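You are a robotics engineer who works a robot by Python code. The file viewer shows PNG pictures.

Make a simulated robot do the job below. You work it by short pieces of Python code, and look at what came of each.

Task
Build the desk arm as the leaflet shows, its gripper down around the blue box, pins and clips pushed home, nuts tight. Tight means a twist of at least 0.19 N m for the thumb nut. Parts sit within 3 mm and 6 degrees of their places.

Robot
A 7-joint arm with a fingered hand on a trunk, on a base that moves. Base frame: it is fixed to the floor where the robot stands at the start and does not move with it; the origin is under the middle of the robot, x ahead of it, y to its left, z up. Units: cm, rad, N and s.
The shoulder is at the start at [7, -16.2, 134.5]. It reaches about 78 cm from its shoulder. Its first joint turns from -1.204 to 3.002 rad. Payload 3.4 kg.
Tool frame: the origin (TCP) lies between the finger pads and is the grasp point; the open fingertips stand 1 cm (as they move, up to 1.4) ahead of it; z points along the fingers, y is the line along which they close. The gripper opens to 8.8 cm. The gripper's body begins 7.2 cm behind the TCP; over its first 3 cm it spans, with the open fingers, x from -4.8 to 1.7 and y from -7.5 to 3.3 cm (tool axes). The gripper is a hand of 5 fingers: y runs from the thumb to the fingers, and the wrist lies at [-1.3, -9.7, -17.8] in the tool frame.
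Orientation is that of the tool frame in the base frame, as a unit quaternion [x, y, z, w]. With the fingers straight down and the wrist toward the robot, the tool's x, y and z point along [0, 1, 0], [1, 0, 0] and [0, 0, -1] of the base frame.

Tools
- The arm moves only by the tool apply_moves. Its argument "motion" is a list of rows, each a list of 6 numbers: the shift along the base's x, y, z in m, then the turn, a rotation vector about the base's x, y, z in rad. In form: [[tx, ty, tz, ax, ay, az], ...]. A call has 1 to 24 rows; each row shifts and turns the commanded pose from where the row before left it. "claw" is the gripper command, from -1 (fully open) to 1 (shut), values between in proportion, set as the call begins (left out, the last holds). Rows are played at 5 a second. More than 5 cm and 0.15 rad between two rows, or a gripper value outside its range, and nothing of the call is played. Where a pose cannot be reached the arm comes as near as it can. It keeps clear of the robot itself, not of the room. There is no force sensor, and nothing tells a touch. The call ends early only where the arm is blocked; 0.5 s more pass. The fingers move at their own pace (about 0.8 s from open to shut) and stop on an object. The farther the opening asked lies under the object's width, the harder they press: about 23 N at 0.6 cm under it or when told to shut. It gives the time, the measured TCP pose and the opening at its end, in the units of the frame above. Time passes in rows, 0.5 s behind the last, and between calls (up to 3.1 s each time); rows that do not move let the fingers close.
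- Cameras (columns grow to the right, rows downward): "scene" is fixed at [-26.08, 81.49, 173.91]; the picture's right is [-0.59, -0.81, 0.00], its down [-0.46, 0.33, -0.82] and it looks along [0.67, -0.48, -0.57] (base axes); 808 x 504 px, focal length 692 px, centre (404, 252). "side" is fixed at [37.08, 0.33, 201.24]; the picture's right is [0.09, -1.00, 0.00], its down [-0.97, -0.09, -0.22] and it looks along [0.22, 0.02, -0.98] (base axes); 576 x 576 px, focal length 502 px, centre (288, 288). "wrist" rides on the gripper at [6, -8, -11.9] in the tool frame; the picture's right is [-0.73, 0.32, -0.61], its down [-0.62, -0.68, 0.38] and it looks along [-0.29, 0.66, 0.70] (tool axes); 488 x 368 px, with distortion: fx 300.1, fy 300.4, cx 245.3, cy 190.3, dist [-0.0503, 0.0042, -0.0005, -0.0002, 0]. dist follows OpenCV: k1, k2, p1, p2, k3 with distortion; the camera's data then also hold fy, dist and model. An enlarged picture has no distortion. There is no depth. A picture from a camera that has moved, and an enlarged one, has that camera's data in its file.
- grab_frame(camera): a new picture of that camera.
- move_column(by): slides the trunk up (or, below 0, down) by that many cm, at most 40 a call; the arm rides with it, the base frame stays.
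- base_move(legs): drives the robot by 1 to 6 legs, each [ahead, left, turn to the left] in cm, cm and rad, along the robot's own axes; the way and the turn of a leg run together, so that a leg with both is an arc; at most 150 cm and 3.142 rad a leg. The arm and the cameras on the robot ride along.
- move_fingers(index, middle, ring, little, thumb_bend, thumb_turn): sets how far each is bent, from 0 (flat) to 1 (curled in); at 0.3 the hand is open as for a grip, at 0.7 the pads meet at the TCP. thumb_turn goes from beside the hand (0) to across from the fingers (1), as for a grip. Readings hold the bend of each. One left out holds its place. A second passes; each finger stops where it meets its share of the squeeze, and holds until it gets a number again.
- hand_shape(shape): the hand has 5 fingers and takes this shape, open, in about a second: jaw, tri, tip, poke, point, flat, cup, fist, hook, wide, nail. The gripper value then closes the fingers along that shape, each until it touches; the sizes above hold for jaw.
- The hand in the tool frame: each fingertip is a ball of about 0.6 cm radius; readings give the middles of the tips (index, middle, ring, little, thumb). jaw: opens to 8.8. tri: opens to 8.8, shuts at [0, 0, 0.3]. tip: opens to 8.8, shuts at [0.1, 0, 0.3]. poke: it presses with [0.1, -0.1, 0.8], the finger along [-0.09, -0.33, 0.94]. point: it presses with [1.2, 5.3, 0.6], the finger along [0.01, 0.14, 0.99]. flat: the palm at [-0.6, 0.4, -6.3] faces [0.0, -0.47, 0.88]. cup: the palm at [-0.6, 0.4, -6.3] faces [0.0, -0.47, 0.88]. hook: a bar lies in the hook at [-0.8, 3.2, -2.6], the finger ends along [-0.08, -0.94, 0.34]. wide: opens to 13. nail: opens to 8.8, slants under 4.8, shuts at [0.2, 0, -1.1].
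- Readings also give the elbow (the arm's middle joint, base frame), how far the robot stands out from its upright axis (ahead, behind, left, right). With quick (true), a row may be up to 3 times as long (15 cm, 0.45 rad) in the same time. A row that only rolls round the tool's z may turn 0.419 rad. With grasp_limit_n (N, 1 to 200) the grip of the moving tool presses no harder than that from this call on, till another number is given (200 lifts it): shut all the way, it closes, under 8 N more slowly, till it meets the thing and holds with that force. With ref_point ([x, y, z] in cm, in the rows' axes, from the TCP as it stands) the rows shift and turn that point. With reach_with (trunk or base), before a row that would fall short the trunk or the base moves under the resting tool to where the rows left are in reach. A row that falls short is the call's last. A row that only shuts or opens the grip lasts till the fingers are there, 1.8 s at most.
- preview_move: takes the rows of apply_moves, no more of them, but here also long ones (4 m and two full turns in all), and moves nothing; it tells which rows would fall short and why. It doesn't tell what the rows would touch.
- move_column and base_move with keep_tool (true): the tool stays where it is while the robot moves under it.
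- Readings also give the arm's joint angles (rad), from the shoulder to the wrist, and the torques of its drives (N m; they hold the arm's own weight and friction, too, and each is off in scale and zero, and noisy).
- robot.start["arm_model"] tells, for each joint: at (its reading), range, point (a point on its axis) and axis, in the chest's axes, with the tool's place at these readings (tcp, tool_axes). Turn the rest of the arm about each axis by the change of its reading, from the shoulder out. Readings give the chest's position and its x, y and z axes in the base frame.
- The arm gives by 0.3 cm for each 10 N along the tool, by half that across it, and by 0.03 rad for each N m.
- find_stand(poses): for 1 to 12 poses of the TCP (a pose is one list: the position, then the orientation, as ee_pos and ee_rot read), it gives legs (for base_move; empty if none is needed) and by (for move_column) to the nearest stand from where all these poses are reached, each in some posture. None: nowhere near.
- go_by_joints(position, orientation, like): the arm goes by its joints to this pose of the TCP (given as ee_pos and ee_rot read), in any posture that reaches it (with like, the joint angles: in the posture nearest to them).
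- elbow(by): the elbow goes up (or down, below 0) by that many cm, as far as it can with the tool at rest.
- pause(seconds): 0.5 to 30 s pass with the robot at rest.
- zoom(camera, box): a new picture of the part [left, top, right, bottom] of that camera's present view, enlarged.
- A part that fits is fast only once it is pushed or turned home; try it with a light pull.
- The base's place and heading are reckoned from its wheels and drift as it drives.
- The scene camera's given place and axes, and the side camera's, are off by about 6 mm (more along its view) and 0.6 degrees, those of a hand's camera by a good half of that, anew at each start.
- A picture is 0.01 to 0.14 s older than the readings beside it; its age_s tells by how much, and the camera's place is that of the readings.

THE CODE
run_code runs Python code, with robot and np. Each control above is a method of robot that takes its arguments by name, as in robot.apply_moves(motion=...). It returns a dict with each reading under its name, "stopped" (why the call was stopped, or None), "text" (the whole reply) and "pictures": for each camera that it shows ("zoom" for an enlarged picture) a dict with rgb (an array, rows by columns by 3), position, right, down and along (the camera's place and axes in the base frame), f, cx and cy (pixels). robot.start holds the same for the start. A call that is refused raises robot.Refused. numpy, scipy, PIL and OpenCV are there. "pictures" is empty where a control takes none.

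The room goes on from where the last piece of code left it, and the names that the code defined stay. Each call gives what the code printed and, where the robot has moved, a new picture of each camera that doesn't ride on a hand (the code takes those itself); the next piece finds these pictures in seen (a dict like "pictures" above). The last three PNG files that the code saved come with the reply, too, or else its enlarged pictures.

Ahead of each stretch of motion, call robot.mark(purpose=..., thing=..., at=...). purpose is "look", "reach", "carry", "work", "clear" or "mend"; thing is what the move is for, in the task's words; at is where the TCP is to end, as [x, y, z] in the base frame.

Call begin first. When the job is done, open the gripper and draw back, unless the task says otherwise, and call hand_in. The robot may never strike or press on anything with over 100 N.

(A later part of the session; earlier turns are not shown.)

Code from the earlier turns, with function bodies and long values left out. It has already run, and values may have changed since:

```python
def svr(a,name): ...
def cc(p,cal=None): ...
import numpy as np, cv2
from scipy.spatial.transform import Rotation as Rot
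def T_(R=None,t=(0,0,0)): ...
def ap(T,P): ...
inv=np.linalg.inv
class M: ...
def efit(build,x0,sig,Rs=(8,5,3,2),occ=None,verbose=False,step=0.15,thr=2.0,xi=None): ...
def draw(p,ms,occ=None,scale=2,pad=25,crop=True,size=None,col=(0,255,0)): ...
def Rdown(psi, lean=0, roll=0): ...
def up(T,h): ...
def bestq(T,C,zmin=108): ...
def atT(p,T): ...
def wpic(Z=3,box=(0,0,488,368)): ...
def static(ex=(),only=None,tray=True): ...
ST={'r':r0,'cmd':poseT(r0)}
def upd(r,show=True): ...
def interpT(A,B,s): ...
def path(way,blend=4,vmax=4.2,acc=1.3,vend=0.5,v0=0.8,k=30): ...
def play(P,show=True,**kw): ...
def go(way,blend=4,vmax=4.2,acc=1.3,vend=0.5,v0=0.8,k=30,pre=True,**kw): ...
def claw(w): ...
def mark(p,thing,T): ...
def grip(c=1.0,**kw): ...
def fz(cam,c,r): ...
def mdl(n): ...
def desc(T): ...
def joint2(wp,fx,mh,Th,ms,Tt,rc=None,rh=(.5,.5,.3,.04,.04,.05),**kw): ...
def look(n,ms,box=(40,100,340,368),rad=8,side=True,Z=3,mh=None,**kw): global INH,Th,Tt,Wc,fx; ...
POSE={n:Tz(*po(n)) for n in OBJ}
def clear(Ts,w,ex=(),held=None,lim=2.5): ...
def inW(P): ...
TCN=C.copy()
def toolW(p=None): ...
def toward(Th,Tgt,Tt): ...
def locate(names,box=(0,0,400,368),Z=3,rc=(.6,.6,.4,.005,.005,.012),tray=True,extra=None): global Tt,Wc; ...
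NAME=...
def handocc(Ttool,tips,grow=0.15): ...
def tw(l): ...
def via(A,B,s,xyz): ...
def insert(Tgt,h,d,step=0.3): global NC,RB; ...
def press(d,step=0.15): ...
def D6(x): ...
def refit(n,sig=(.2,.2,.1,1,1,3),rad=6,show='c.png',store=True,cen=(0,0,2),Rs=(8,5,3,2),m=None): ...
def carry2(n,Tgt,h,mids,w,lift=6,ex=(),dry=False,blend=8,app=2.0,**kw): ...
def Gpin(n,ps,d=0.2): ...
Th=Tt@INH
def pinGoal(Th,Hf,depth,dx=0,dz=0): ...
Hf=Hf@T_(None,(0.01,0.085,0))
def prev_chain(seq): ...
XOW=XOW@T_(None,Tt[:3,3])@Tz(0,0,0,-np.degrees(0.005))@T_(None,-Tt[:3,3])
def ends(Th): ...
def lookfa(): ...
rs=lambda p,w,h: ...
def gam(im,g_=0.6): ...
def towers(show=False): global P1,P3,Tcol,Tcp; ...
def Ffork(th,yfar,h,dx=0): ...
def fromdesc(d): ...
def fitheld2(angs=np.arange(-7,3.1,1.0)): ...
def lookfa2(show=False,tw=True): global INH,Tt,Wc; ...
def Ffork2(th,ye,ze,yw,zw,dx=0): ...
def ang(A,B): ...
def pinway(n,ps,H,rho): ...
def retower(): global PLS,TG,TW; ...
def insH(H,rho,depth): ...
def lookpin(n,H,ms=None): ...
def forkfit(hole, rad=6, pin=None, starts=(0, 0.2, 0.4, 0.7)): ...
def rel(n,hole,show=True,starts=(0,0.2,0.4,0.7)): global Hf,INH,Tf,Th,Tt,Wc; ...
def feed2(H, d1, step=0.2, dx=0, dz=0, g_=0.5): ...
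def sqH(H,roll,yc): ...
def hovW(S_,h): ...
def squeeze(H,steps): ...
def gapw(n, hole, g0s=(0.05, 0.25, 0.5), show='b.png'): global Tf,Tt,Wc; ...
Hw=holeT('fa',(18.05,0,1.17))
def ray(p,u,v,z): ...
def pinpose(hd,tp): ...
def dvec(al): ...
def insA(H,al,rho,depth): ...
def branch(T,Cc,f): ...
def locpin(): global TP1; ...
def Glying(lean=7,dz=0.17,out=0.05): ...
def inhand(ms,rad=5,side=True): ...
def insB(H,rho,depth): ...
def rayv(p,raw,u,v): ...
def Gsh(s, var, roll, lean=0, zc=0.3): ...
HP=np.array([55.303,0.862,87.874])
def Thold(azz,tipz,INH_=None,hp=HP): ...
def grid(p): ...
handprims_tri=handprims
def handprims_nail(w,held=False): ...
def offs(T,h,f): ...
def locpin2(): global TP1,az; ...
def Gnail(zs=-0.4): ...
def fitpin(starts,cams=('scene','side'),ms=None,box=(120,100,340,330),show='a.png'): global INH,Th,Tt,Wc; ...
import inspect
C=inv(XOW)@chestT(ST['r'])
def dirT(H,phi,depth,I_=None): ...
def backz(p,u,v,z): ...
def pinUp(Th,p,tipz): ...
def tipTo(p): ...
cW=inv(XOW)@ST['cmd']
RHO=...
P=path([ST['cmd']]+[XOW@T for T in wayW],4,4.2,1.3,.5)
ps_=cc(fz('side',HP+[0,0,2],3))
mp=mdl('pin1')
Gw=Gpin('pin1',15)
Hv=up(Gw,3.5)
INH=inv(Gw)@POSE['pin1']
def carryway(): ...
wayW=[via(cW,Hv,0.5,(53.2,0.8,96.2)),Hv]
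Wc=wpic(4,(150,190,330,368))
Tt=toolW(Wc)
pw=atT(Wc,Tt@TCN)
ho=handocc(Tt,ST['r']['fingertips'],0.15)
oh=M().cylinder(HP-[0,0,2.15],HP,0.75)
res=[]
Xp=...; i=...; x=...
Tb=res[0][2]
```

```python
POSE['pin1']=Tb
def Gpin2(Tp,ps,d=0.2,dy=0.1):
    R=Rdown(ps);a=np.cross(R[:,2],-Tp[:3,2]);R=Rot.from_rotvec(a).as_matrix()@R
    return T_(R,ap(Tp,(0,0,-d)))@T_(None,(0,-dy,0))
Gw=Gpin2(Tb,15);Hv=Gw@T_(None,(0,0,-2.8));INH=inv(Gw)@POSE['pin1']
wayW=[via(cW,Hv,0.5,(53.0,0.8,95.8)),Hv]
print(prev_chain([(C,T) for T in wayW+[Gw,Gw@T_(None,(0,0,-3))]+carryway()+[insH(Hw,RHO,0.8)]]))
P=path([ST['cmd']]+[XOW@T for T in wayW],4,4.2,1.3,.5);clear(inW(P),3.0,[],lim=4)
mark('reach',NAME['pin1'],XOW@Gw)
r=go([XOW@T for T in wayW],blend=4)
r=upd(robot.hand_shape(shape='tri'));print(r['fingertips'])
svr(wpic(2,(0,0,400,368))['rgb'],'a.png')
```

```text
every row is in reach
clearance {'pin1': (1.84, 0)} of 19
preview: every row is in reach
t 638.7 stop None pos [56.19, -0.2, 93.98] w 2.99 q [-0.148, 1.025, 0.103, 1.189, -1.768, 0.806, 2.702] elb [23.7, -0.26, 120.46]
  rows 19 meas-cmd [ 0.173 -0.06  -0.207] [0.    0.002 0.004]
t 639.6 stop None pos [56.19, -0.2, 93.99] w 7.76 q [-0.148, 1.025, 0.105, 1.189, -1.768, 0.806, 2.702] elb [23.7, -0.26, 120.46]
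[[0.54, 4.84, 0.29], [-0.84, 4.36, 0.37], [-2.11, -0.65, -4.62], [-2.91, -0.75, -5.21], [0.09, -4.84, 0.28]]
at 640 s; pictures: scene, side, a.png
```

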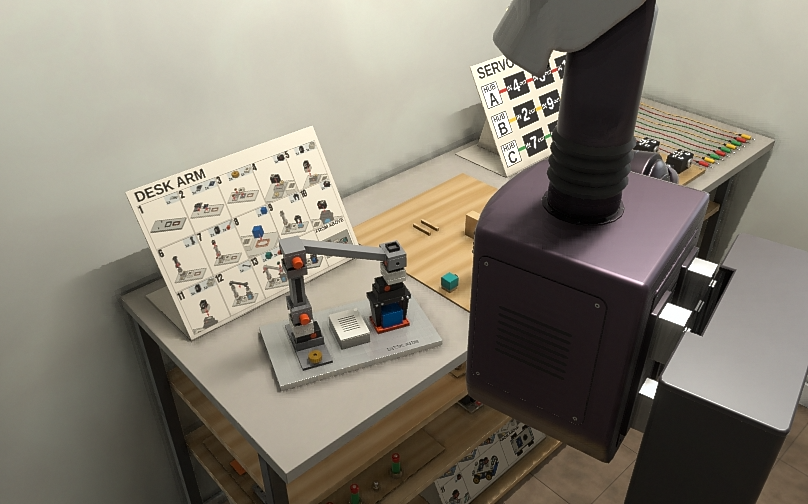

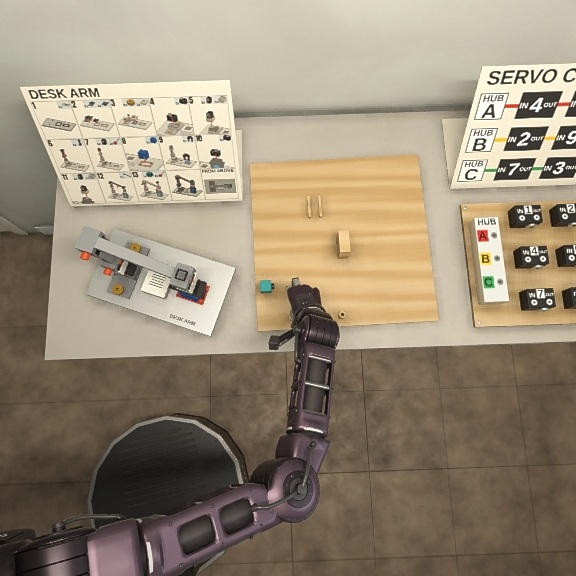

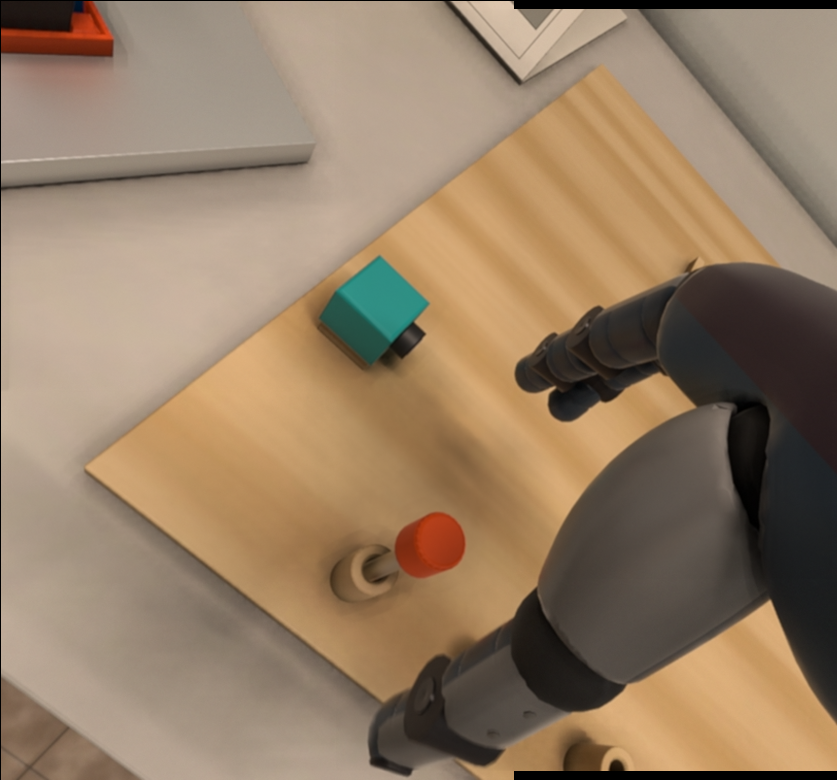

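```python
hol=M();hol.cylinder(HP-[0,0,2.15],HP,0.75);hol.circle(HP,0.37)
locate(['plate','cam','pin1','box','gr'],extra=hol)
pw=atT(Wc,Tt@TCN)
x,i=efit(lambda x:[(ps_,mp.moved(Xp(x)),oh),(pw,mp.moved(Xp(x)),oh)],np.array([0,0,0,1.9,5]),(.04,.04,.1,1,1),Rs=(5,3,2));print(x.round(2),i['n'],i['inl'],desc(Xp(x)).round(2))
Tp1=Xp(x)
svr(draw(pw,static(only=['plate','cam','box','gr']).add(hol).add(mp.moved(Tp1)),crop=False,size=1000),'a.png')
print('pin in tool',desc(inv(Tt)@Tp1).round(2))
```

```text
fit cam [ 0.013 -0.022 -0.038  0.002 -0.001  0.001] part [0. 0. 0. 0. 0. 0.] n [558] med 0.30 inl 0.85 sd [0. 0. 0. 0. 0. 0.]
tool [  56.063    0.519   94.159 -175.596   -3.165  104.825] resid [-0.009  0.004  0.087 -0.07   0.108 -0.194]
[ 0.   -0.01  0.01  1.76  5.06] [58, 80] 0.8985507246376812 [55.73  0.71 91.75  1.76  5.06 -0.  ]
pin in tool [  0.13  -0.09   2.43 179.83   0.01 105.03]
at 643 s; pictures: a.png
```

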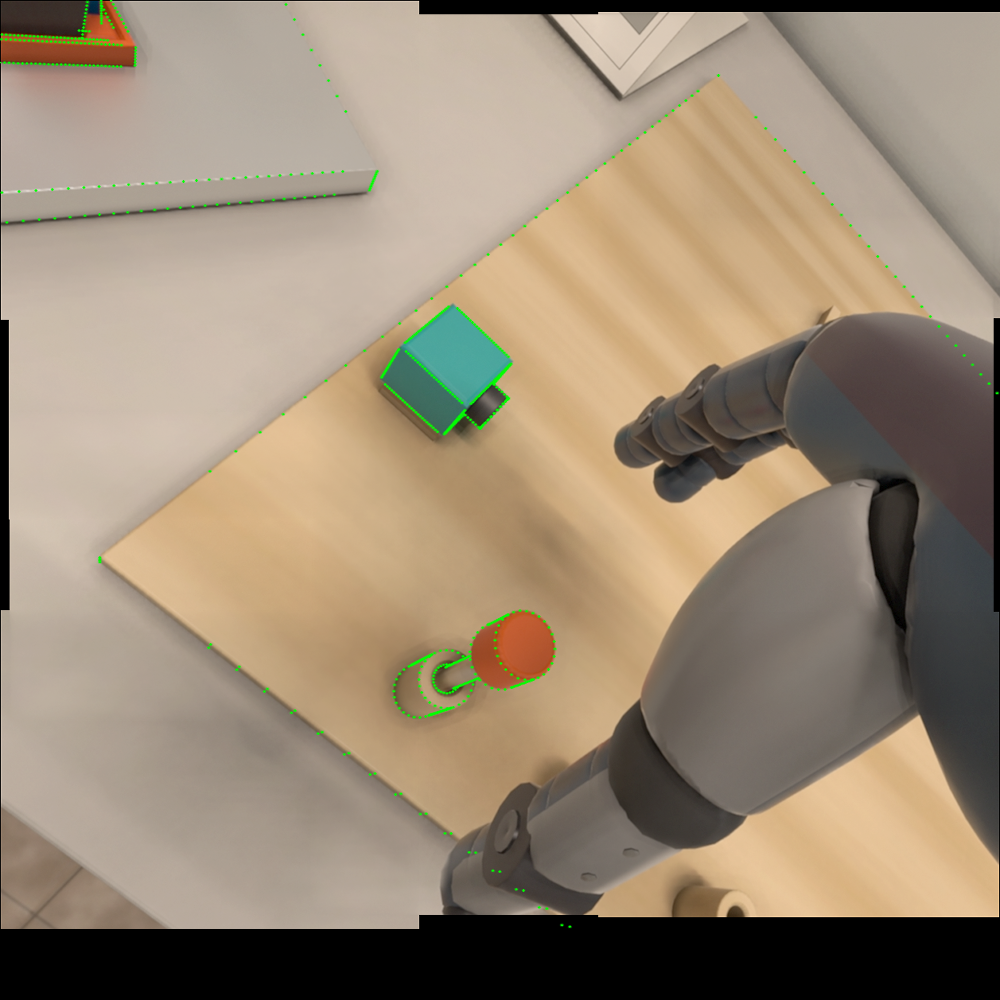

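```python
POSE['pin1']=Tp1;Gw=Gpin2(Tp1,15)
N=toward(Tt,Gw,Tt)
r=go([N@T_(None,(0,0,-1.4)),N],blend=1.2,vmax=1.4,vend=0.4,claw=claw(3.0),grasp_limit_n=12);print(r['fingertips'])
locate(['plate','cam','pin1','box','gr'],extra=hol)
pw=atT(Wc,Tt@TCN);print('pin in tool',desc(inv(Tt)@Tp1).round(2))
svr(draw(pw,static(only=['plate','cam','box','gr']).add(hol).add(mp.moved(Tp1)),crop=False,size=1000),'a.png')
```

```text
preview: every row is in reach
t 646.1 stop None pos [55.66, 0.08, 91.41] w 3.6 q [-0.113, 0.974, 0.075, 1.121, -1.758, 0.778, 2.62] elb [24.05, 0.96, 118.99]
  rows 3 meas-cmd [ 0.09   0.045 -0.181] [0.006 0.003 0.01 ]
[[0.7, 2.17, 0.37], [-0.79, 2.37, 0.31], [-2.11, -0.65, -4.62], [-2.91, -0.75, -5.21], [0.02, -2.42, 0.28]]
fit cam [ 0.007 -0.008 -0.014  0.001  0.     0.001] part [0. 0. 0. 0. 0. 0.] n [481] med 0.36 inl 0.86 sd [0. 0. 0. 0. 0. 0.]
tool [  55.547    0.702   91.623 -175.569   -3.301  105.349] resid [-0.004 -0.067 -0.005 -0.051  0.031 -0.137]
pin in tool [ -0.04   0.16  -0.15 179.76   0.09 105.56]
at 646 s; pictures: scene, side, a.png
```

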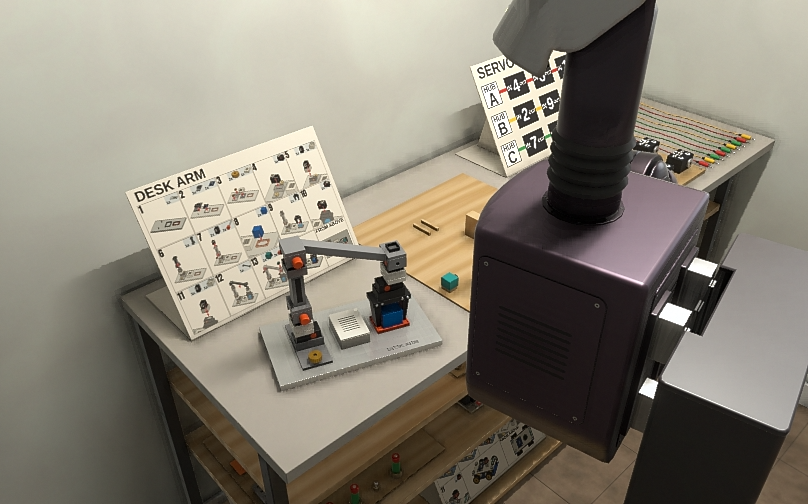

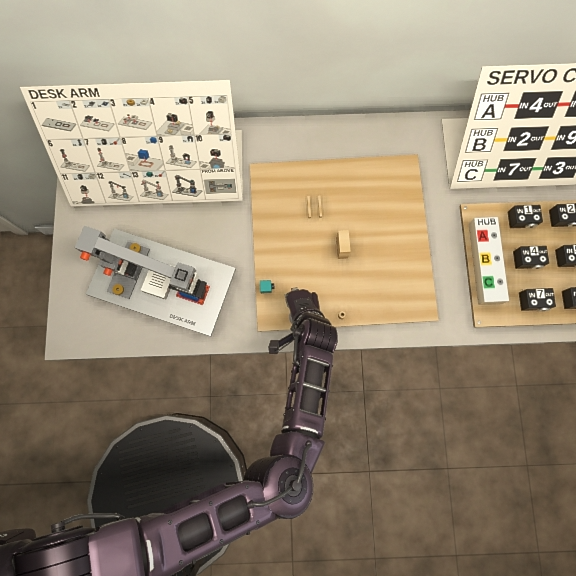

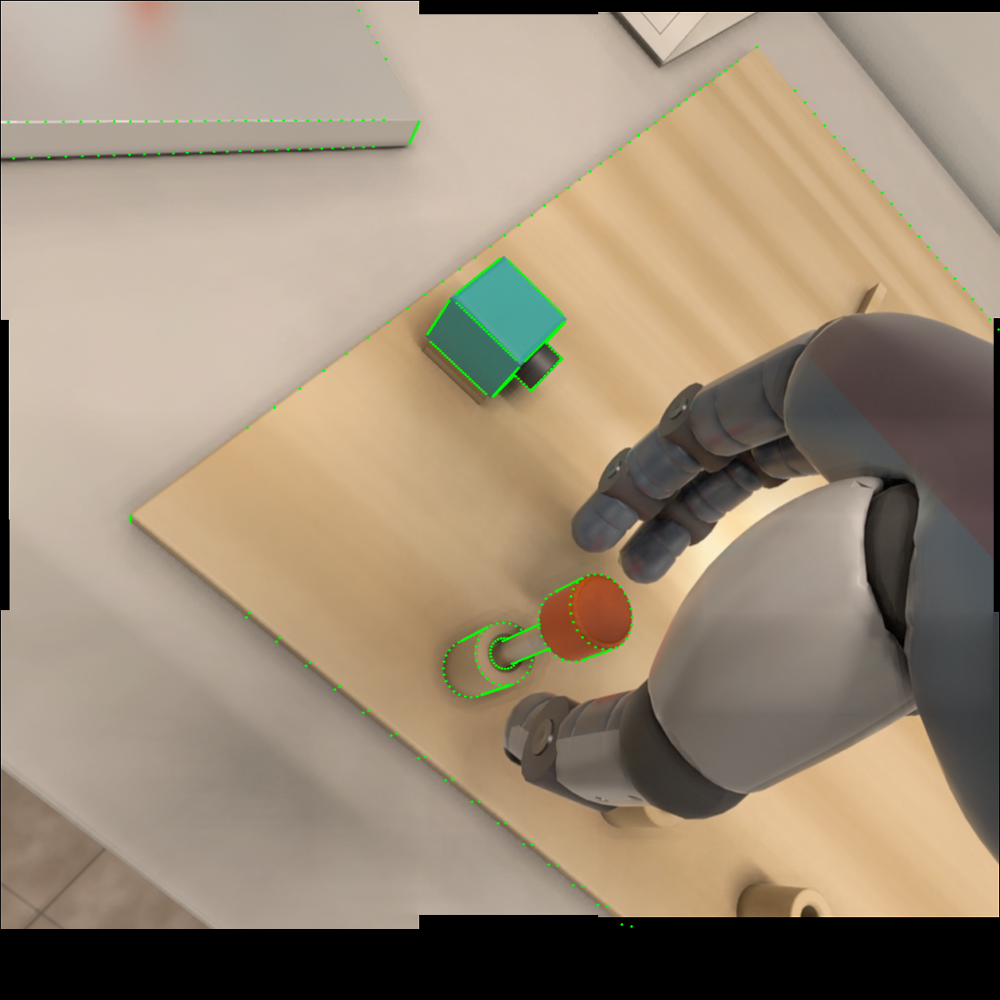

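```python
r=play([ST['cmd']@T_(None,(-0.02,0.07,0.05))],claw=1.0,grasp_limit_n=12)
r=grip();INH=inv(Tt@T_(None,(-0.02,0.07,0.05)))@Tp1
ms=static(only=['plate','cam','box','gr']).add(hol)
look('pin1',ms,box=(0,0,400,368),rad=7,rc=(.3,.3,.3,.004,.004,.008),rh=(.15,.15,.1,.05,.05,.03))
svr(wpic(4,(150,160,330,340))['rgb'],'b.png')
```

```text
t 647.4 stop None pos [55.79, -0.1, 91.33] w 0.76 q [-0.105, 0.972, 0.072, 1.11, -1.758, 0.78, 2.613] elb [23.88, 0.83, 118.66]
  rows 1 meas-cmd [ 0.152 -0.135 -0.205] [0.005 0.004 0.01 ]
t 648.1 stop None pos [55.77, -0.07, 91.34] w 0.55 q [-0.105, 0.972, 0.072, 1.11, -1.758, 0.78, 2.613] elb [23.88, 0.83, 118.66]
  tips [[0.88, 0.72, 0.44], [-0.63, 0.93, 0.35], [-2.08, -0.62, -5.2], [-2.97, -0.68, -5.74], [-0.07, -1.16, 0.19]]
fit cam [-0.015 -0.002 -0.005 -0.001 -0.001  0.   ] part [ 0.016  0.007  0.013 -0.001 -0.002  0.   ] n [395, 42, 0, 0] med 0.32 inl 0.88 sd [0.1   0.035 0.148 0.015 0.026 0.03 ]
in hand [  -0.143    0.05    -0.169 -177.893   -1.836  104.463] was [ -0.017   0.093  -0.197 179.757   0.091 105.563]
tool-XOW residual [-0.008  0.047 -0.018]
at 648 s; pictures: scene, side, a.png, b.png
```

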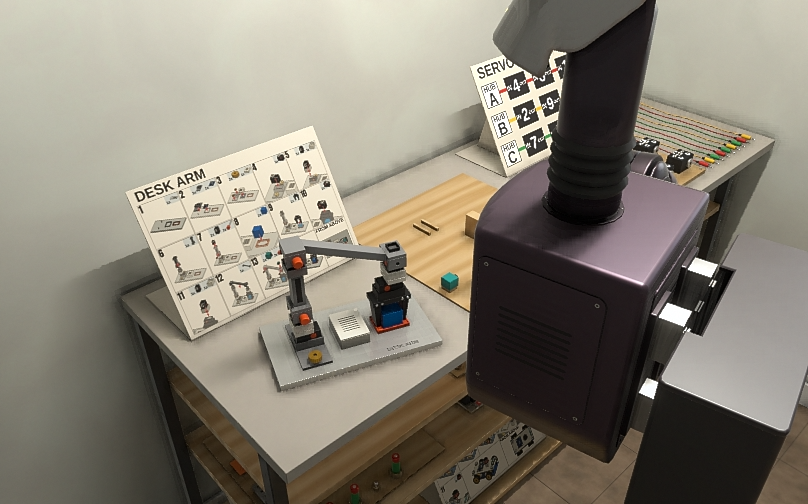

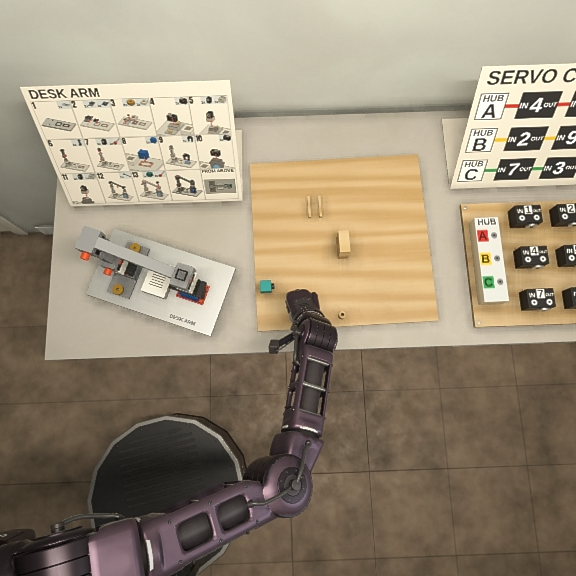

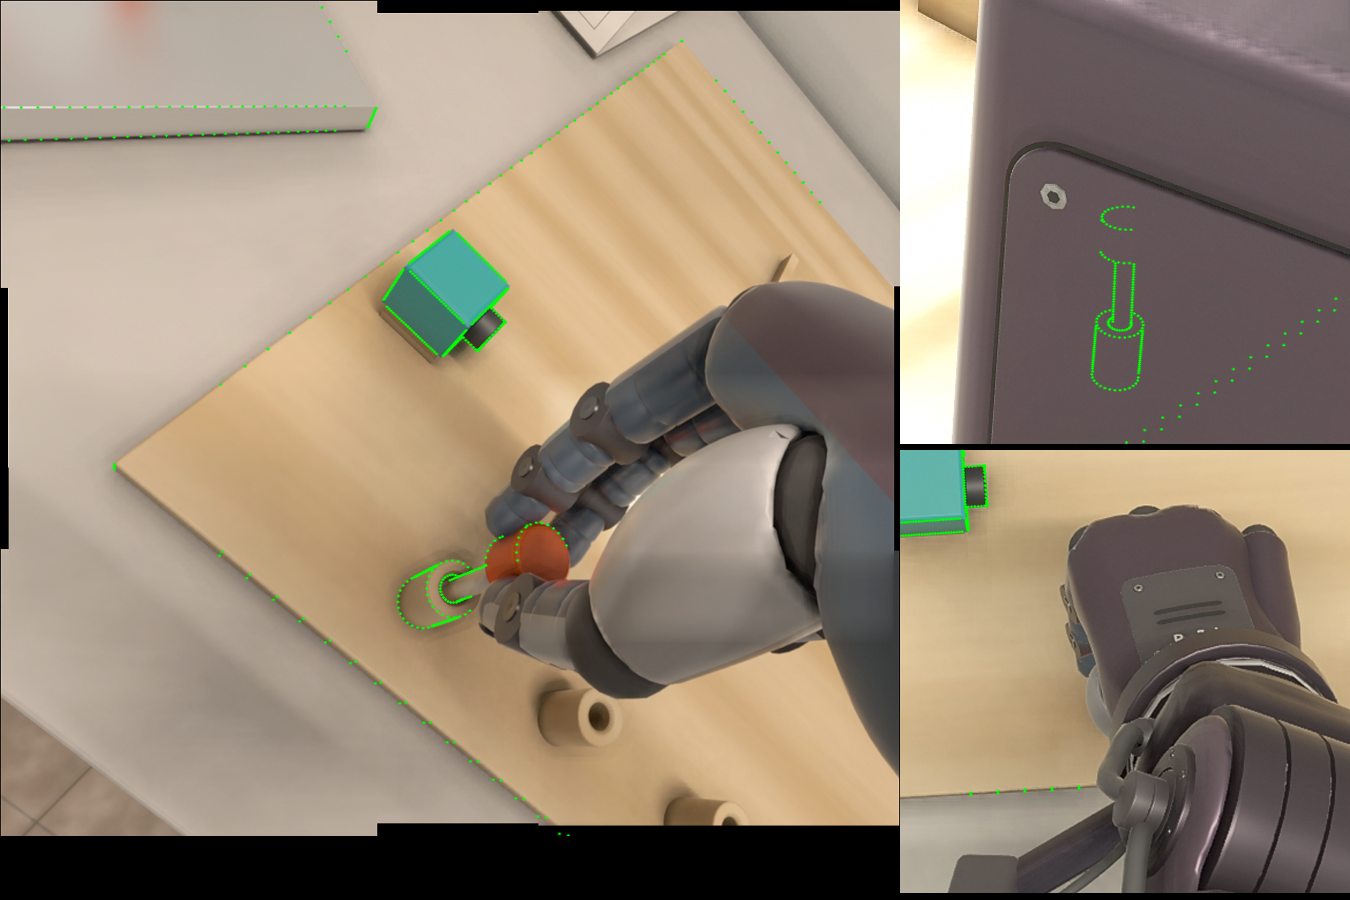

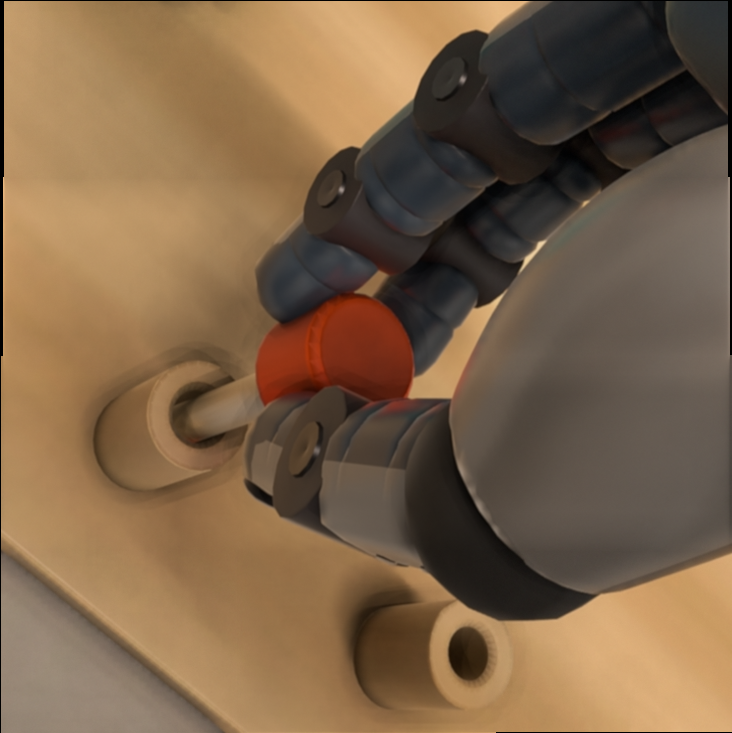

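```python
mark('carry',NAME['pin1'],XOW@insH(Hw,RHO,0.9))
c=ST['cmd'];ax=XOW[:3,:3]@(np.array([0,0,1.])*0.4+Tp1[:3,2]*0.6)
r=play([T_(None,ax*s)@c for s in (0.4,1.1,2.0,2.9,3.6)]);print(r['fingertips'])
look('pin1',ms,box=(0,0,400,368),rad=7,rc=(.3,.3,.3,.004,.004,.008),rh=(.15,.15,.1,.05,.05,.03))
svr(wpic(4,(150,160,330,340))['rgb'],'b.png')
```

```text
t 649.5 stop None pos [55.9, -0.18, 94.86] w 0.58 q [-0.195, 1.049, 0.127, 1.234, -1.754, 0.808, 2.726] elb [23.12, -0.79, 121.04]
  rows 5 meas-cmd [ 0.074 -0.143 -0.266] [0.006 0.003 0.01 ]
[[0.88, 0.72, 0.44], [-0.63, 0.93, 0.35], [-2.1, -0.44, -5.41], [-3.14, -0.53, -5.95], [0.04, -1.18, 0.26]]
fit cam [ 0.01   0.006  0.017 -0.001  0.    -0.   ] part [ 0.023 -0.008  0.159  0.013  0.018 -0.001] n [532, 54, 9, 0] med 0.35 inl 0.85 sd [0.052 0.025 0.065 0.008 0.009 0.029]
in hand [  -0.088   -0.121   -0.43  -174.975   -6.526  103.079] was [  -0.143    0.05    -0.169 -177.893   -1.836  104.463]
tool-XOW residual [-0.017 -0.046  0.061]
at 650 s; pictures: scene, side, a.png, b.png
```

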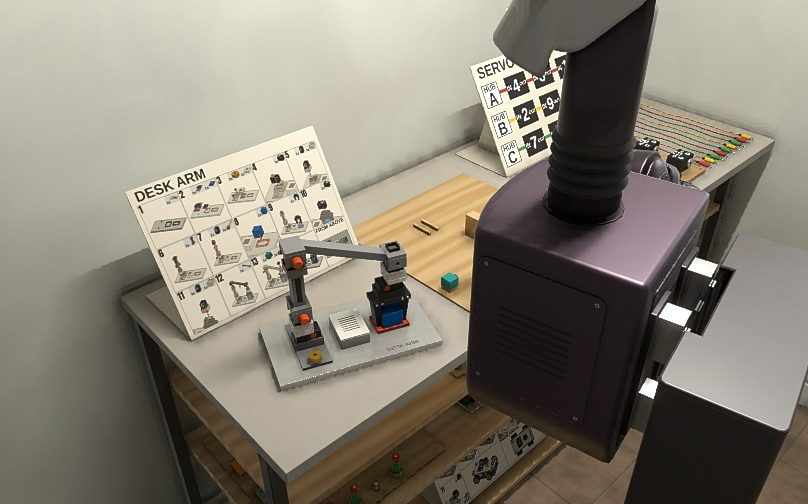

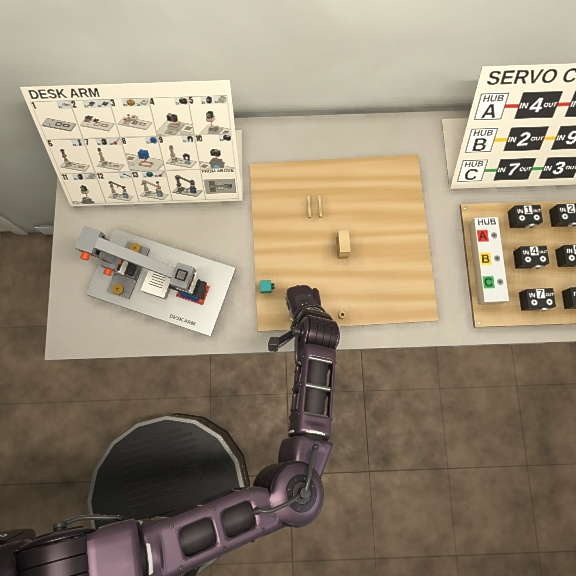

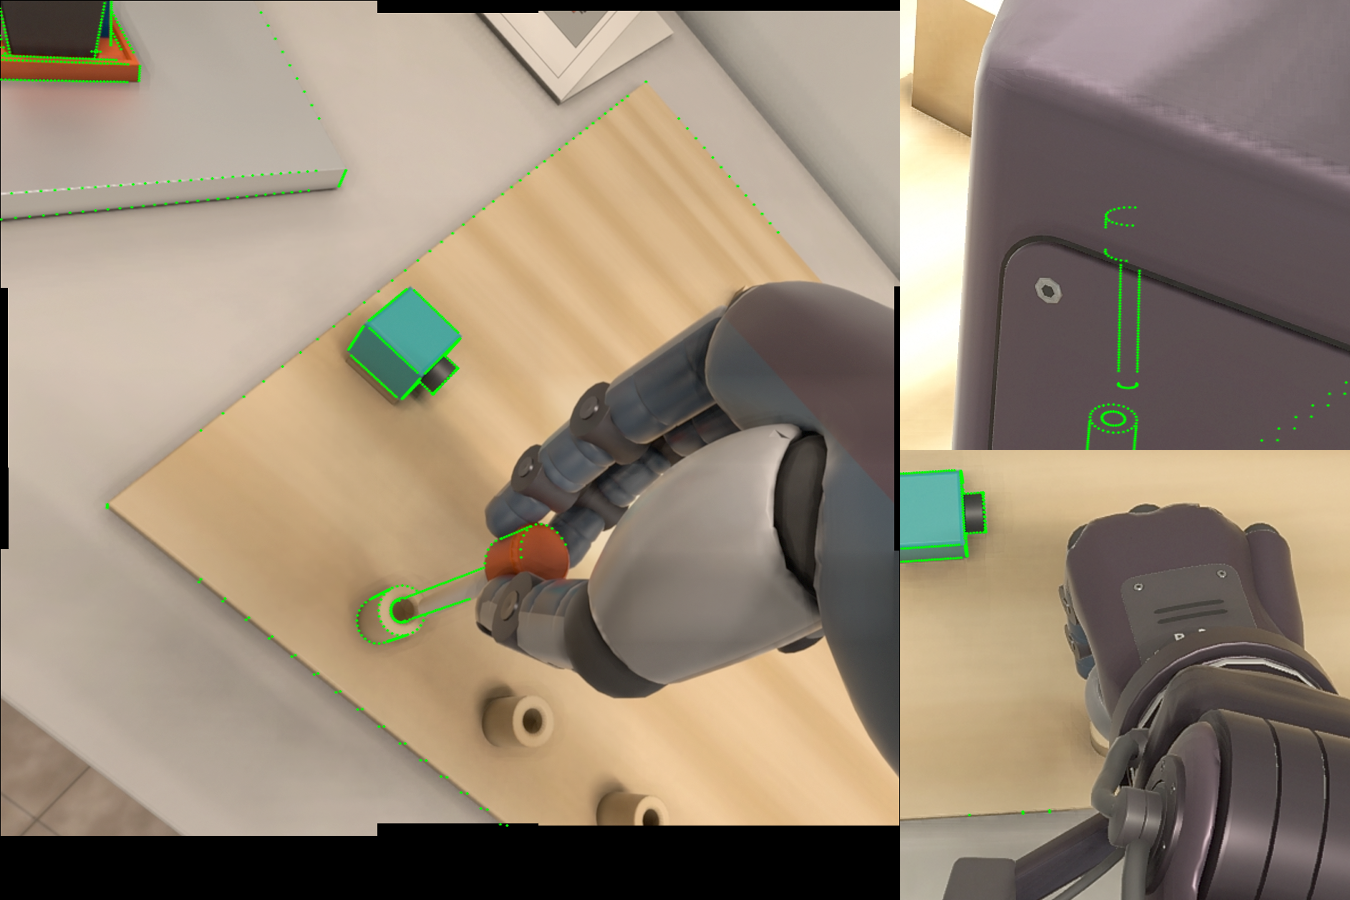

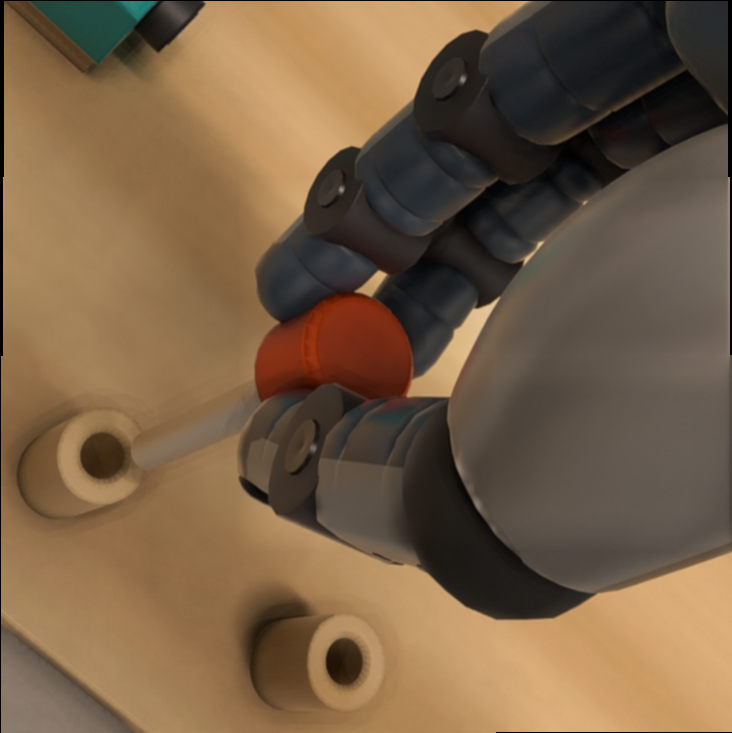

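```python
INH=T_(Rot.from_euler('xyz',[-178.5,-1.2,104.5],degrees=True).as_matrix(),(-0.05,0.03,-0.17));print(desc(INH))
wayW=carryway()
print(prev_chain([(C,T) for T in wayW+[insH(Hw,RHO,0.8)]]))
P=path([ST['cmd']]+[XOW@T for T in wayW],6,3.8,1.1,.4);res=clear(inW(P),1.0,['pin1'],held=mdl('pin1').moved(INH),lim=3)
assert min([v[0] for v in res.values()]+[9])>0.6
r=go([XOW@T for T in wayW],blend=6,vmax=3.8,acc=1.1,vend=0.4);print(r['fingertips'])
lookpin('pin1',Hw)
```

```text
[  -0.05    0.03   -0.17 -178.5    -1.2   104.5 ]
every row is in reach
clearance {'cp1': (2.32, 18), 'ps3': (1.95, 18), 'fa': (1.41, 18)} of 19
preview: every row is in reach
t 653.6 stop None pos [50.83, 25.38, 101.51] w 0.48 q [-0.449, 0.461, -0.133, 1.775, -2.429, -0.546, 1.513] elb [10.31, 9.08, 110.44]
  rows 19 meas-cmd [ 0.06   0.142 -0.153] [-0.004  0.005  0.002]
[[0.93, 0.57, 0.45], [-0.69, 0.79, 0.22], [-2.1, -0.31, -5.54], [-3.14, -0.53, -5.95], [0.06, -1.27, 0.33]]
fit cam [-0.014 -0.006 -0.027  0.001 -0.002 -0.   ] part [ 0.025 -0.019 -0.082 -0.006 -0.026  0.007] n [2673, 76, 38, 89] med 0.53 inl 0.79 sd [0.017 0.014 0.022 0.029 0.009 0.004]
in hand [ -0.052  -0.062  -0.176 178.289   1.596 102.852] was [  -0.05    0.03   -0.17 -178.5    -1.2   104.5 ]
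tool-XOW residual [ 0.01  -0.01  -0.078]
tip (X,Y,Z) [-0.08  -3.484 -0.036] head [-0.058 -9.479 -0.269] lean X,Z deg [-0.21  2.22] gap to home 5.939
at 654 s; pictures: scene, side, a.png
```

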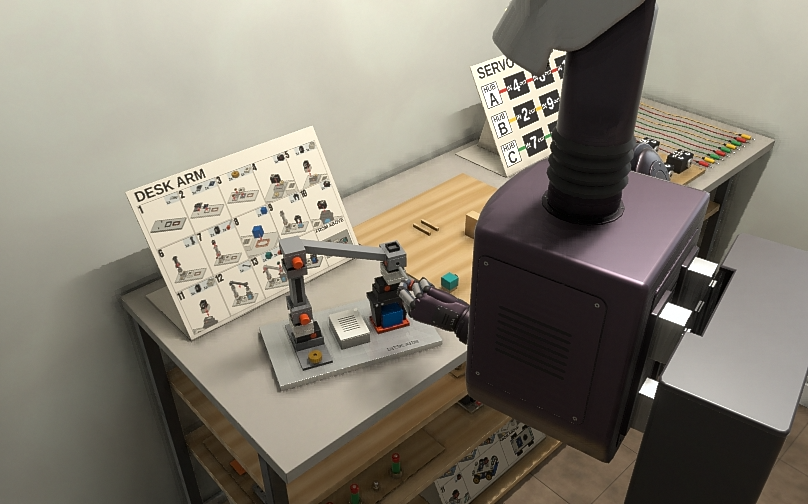

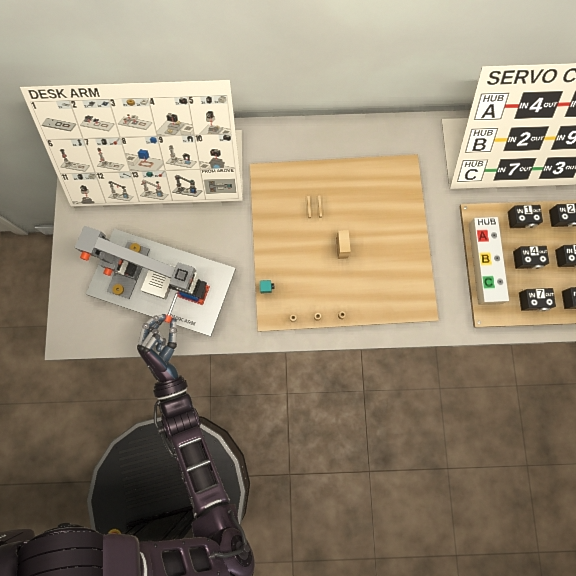

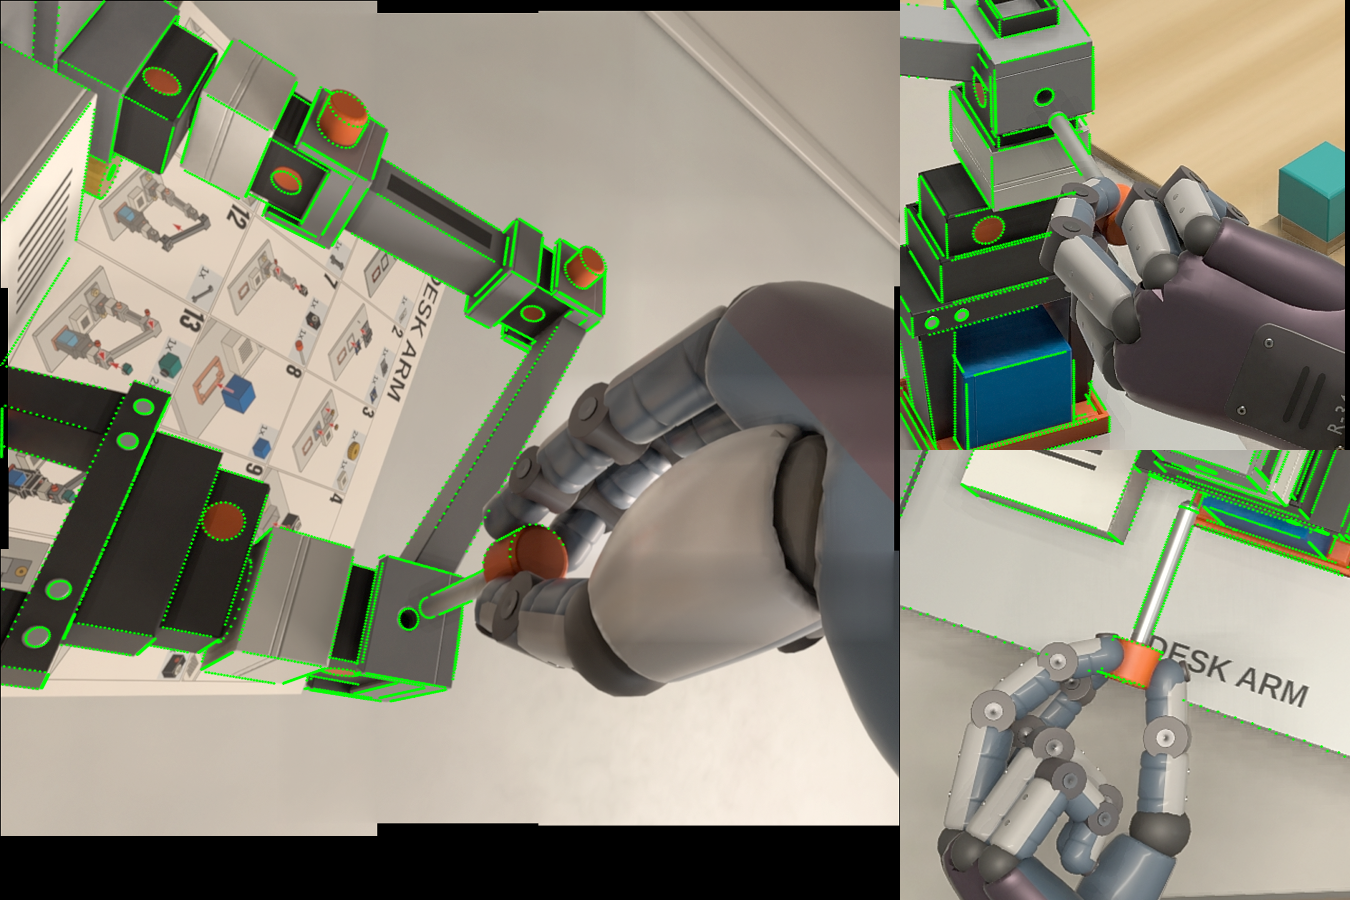

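```python
mark('work',NAME['pin1'],XOW@insH(Hw,RHO,0.9))
N=toward(Th,pinGoal(Th,Hw,4.97),Tt)
r=go([N],blend=1,vmax=0.6,vend=0.25,v0=0.3);RB=r;print(r['fingertips'])
tip,head=rel('pin1',(18.05,0,1.17),starts=(0,))
```

```text
preview: every row is in reach
t 654.6 stop None pos [51.76, 24.97, 101.87] w 0.58 q [-0.443, 0.469, -0.103, 1.799, -2.389, -0.478, 1.513] elb [10.7, 9.04, 110.05]
  rows 3 meas-cmd [ 0.068  0.031 -0.057] [-0.004  0.005  0.006]
[[0.93, 0.57, 0.45], [-0.72, 0.84, 0.32], [-2.1, -0.31, -5.54], [-3.14, -0.53, -5.95], [0.05, -1.26, 0.19]]
fork moved [-0.008 -0.001  0.003] [-0.02  0.02 -0.01] [403, 486] 0.91
fit [285, 221] 0.76 in plate [  9.046  -0.048  10.853   0.59   -0.255 179.299] up axis X,Y deg [0.26 0.59]
fit cam [ 0.031  0.002 -0.008  0.001 -0.001 -0.   ] part [-0.037  0.017  0.004  0.003  0.013 -0.008] n [814, 85, 31, 98] med 0.25 inl 0.83 sd [0.026 0.014 0.023 0.029 0.009 0.004]
in hand [ -0.025  -0.04   -0.182 178.546   0.176 102.839] was [ -0.052  -0.062  -0.176 178.289   1.596 102.852]
tool-XOW residual [-0.004 -0.041 -0.075]
tip (X,Y,Z) [ 0.171 -2.485 -0.054] head [ 0.093 -8.483  0.063] lean X,Z deg [ 0.74 -1.12] gap to home 4.943
at 655 s; pictures: scene, side, a.png, b.png
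```

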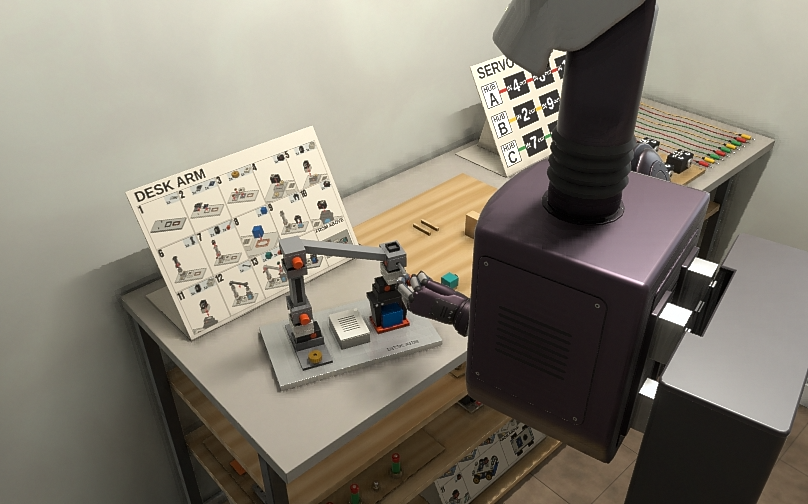

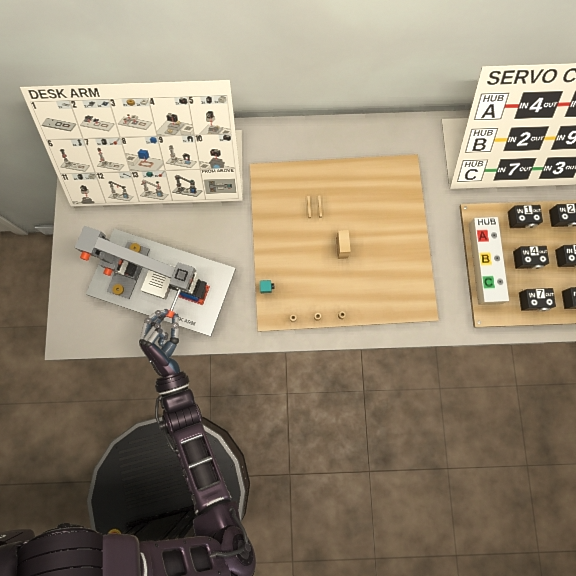

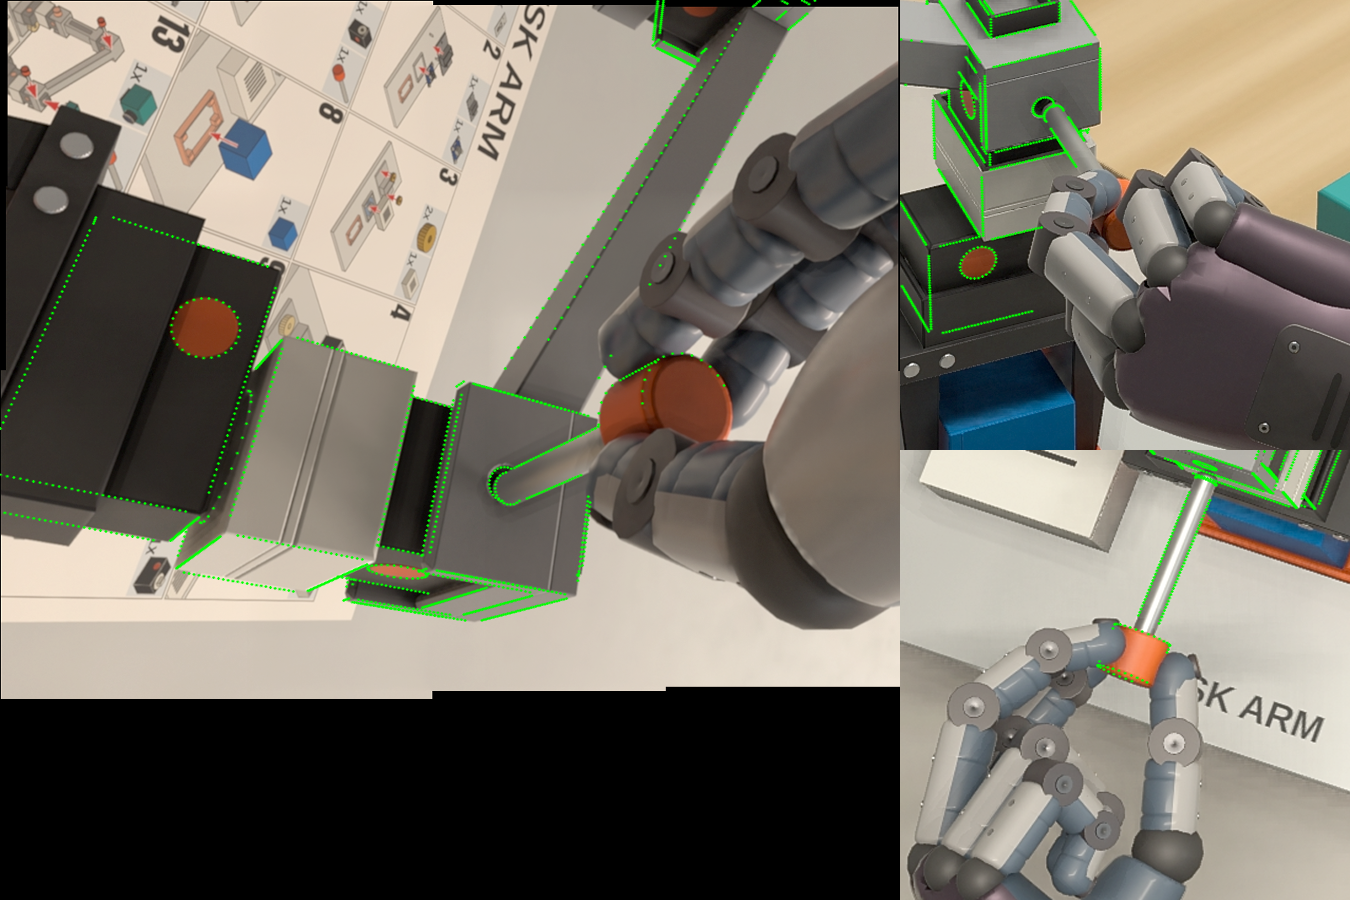

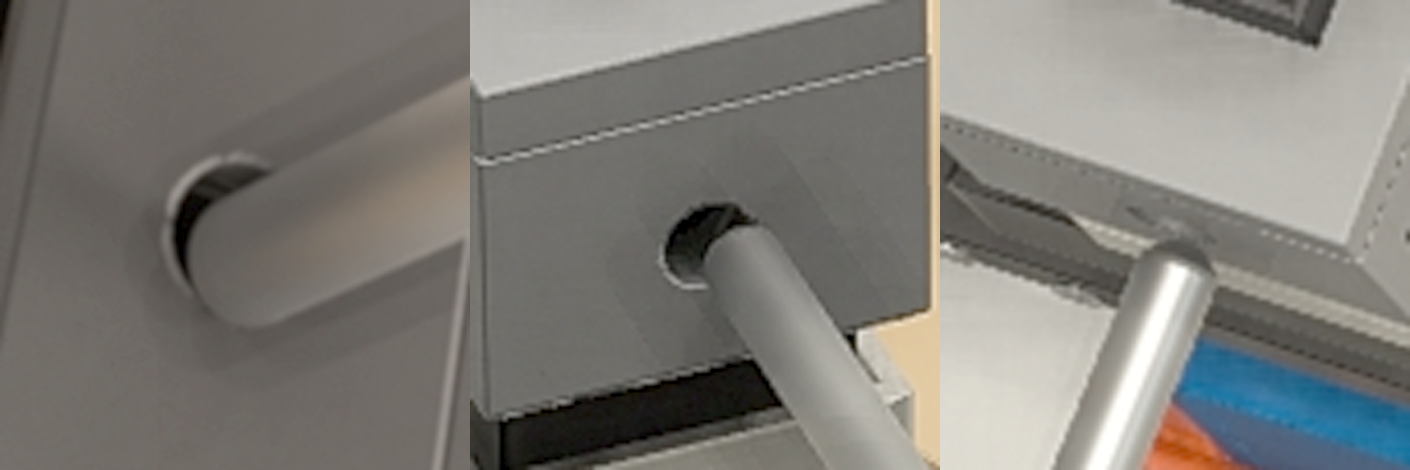

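```python
def tipgoal(Hf,x,y,z,g_=0.0):
    G_=pinGoal(Th,Hf,0);R=interpT(Th,G_,g_)[:3,:3]
    return toward(Th,T_(R,ap(Hf,(x,y,z))+R[:,2]*6),Tt)
r=play([tipgoal(Hf,0.06,-2.47,-0.02,0.2),tipgoal(Hf,0.01,-2.41,0.0,0.4)]);print(r['fingertips'])
tip,head=rel('pin1',(18.05,0,1.17),starts=(0,))
```

```text
t 655.6 stop None pos [51.97, 25.1, 101.75] w 0.58 q [-0.435, 0.468, -0.11, 1.791, -2.395, -0.483, 1.51] elb [10.5, 8.91, 109.72]
  rows 2 meas-cmd [ 0.174  0.052 -0.186] [-0.009  0.005 -0.001]
[[0.93, 0.57, 0.45], [-0.72, 0.84, 0.32], [-2.1, -0.31, -5.54], [-3.14, -0.53, -5.95], [0.05, -1.26, 0.19]]
fork moved [-0.008 -0.001  0.003] [-0.03  0.02 -0.01] [399, 486] 0.91
fit [267, 218] 0.77 in plate [  9.046  -0.049  10.854   0.574  -0.262 179.314] up axis X,Y deg [0.27 0.57]
fit cam [ 0.004 -0.005 -0.014  0.001 -0.001  0.   ] part [ 0.005 -0.002 -0.033  0.001  0.003 -0.004] n [812, 86, 34, 97] med 0.28 inl 0.83 sd [0.026 0.015 0.025 0.029 0.009 0.004]
in hand [ -0.008  -0.057  -0.134 178.385   0.042 103.079] was [ -0.025  -0.04   -0.182 178.546   0.176 102.839]
tool-XOW residual [-0.054  0.036 -0.032]
tip (X,Y,Z) [ 0.006 -2.375 -0.074] head [-0.094 -8.374  0.002] lean X,Z deg [ 0.96 -0.72] gap to home 4.834
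at 656 s; pictures: scene, side, a.png, b.png
```

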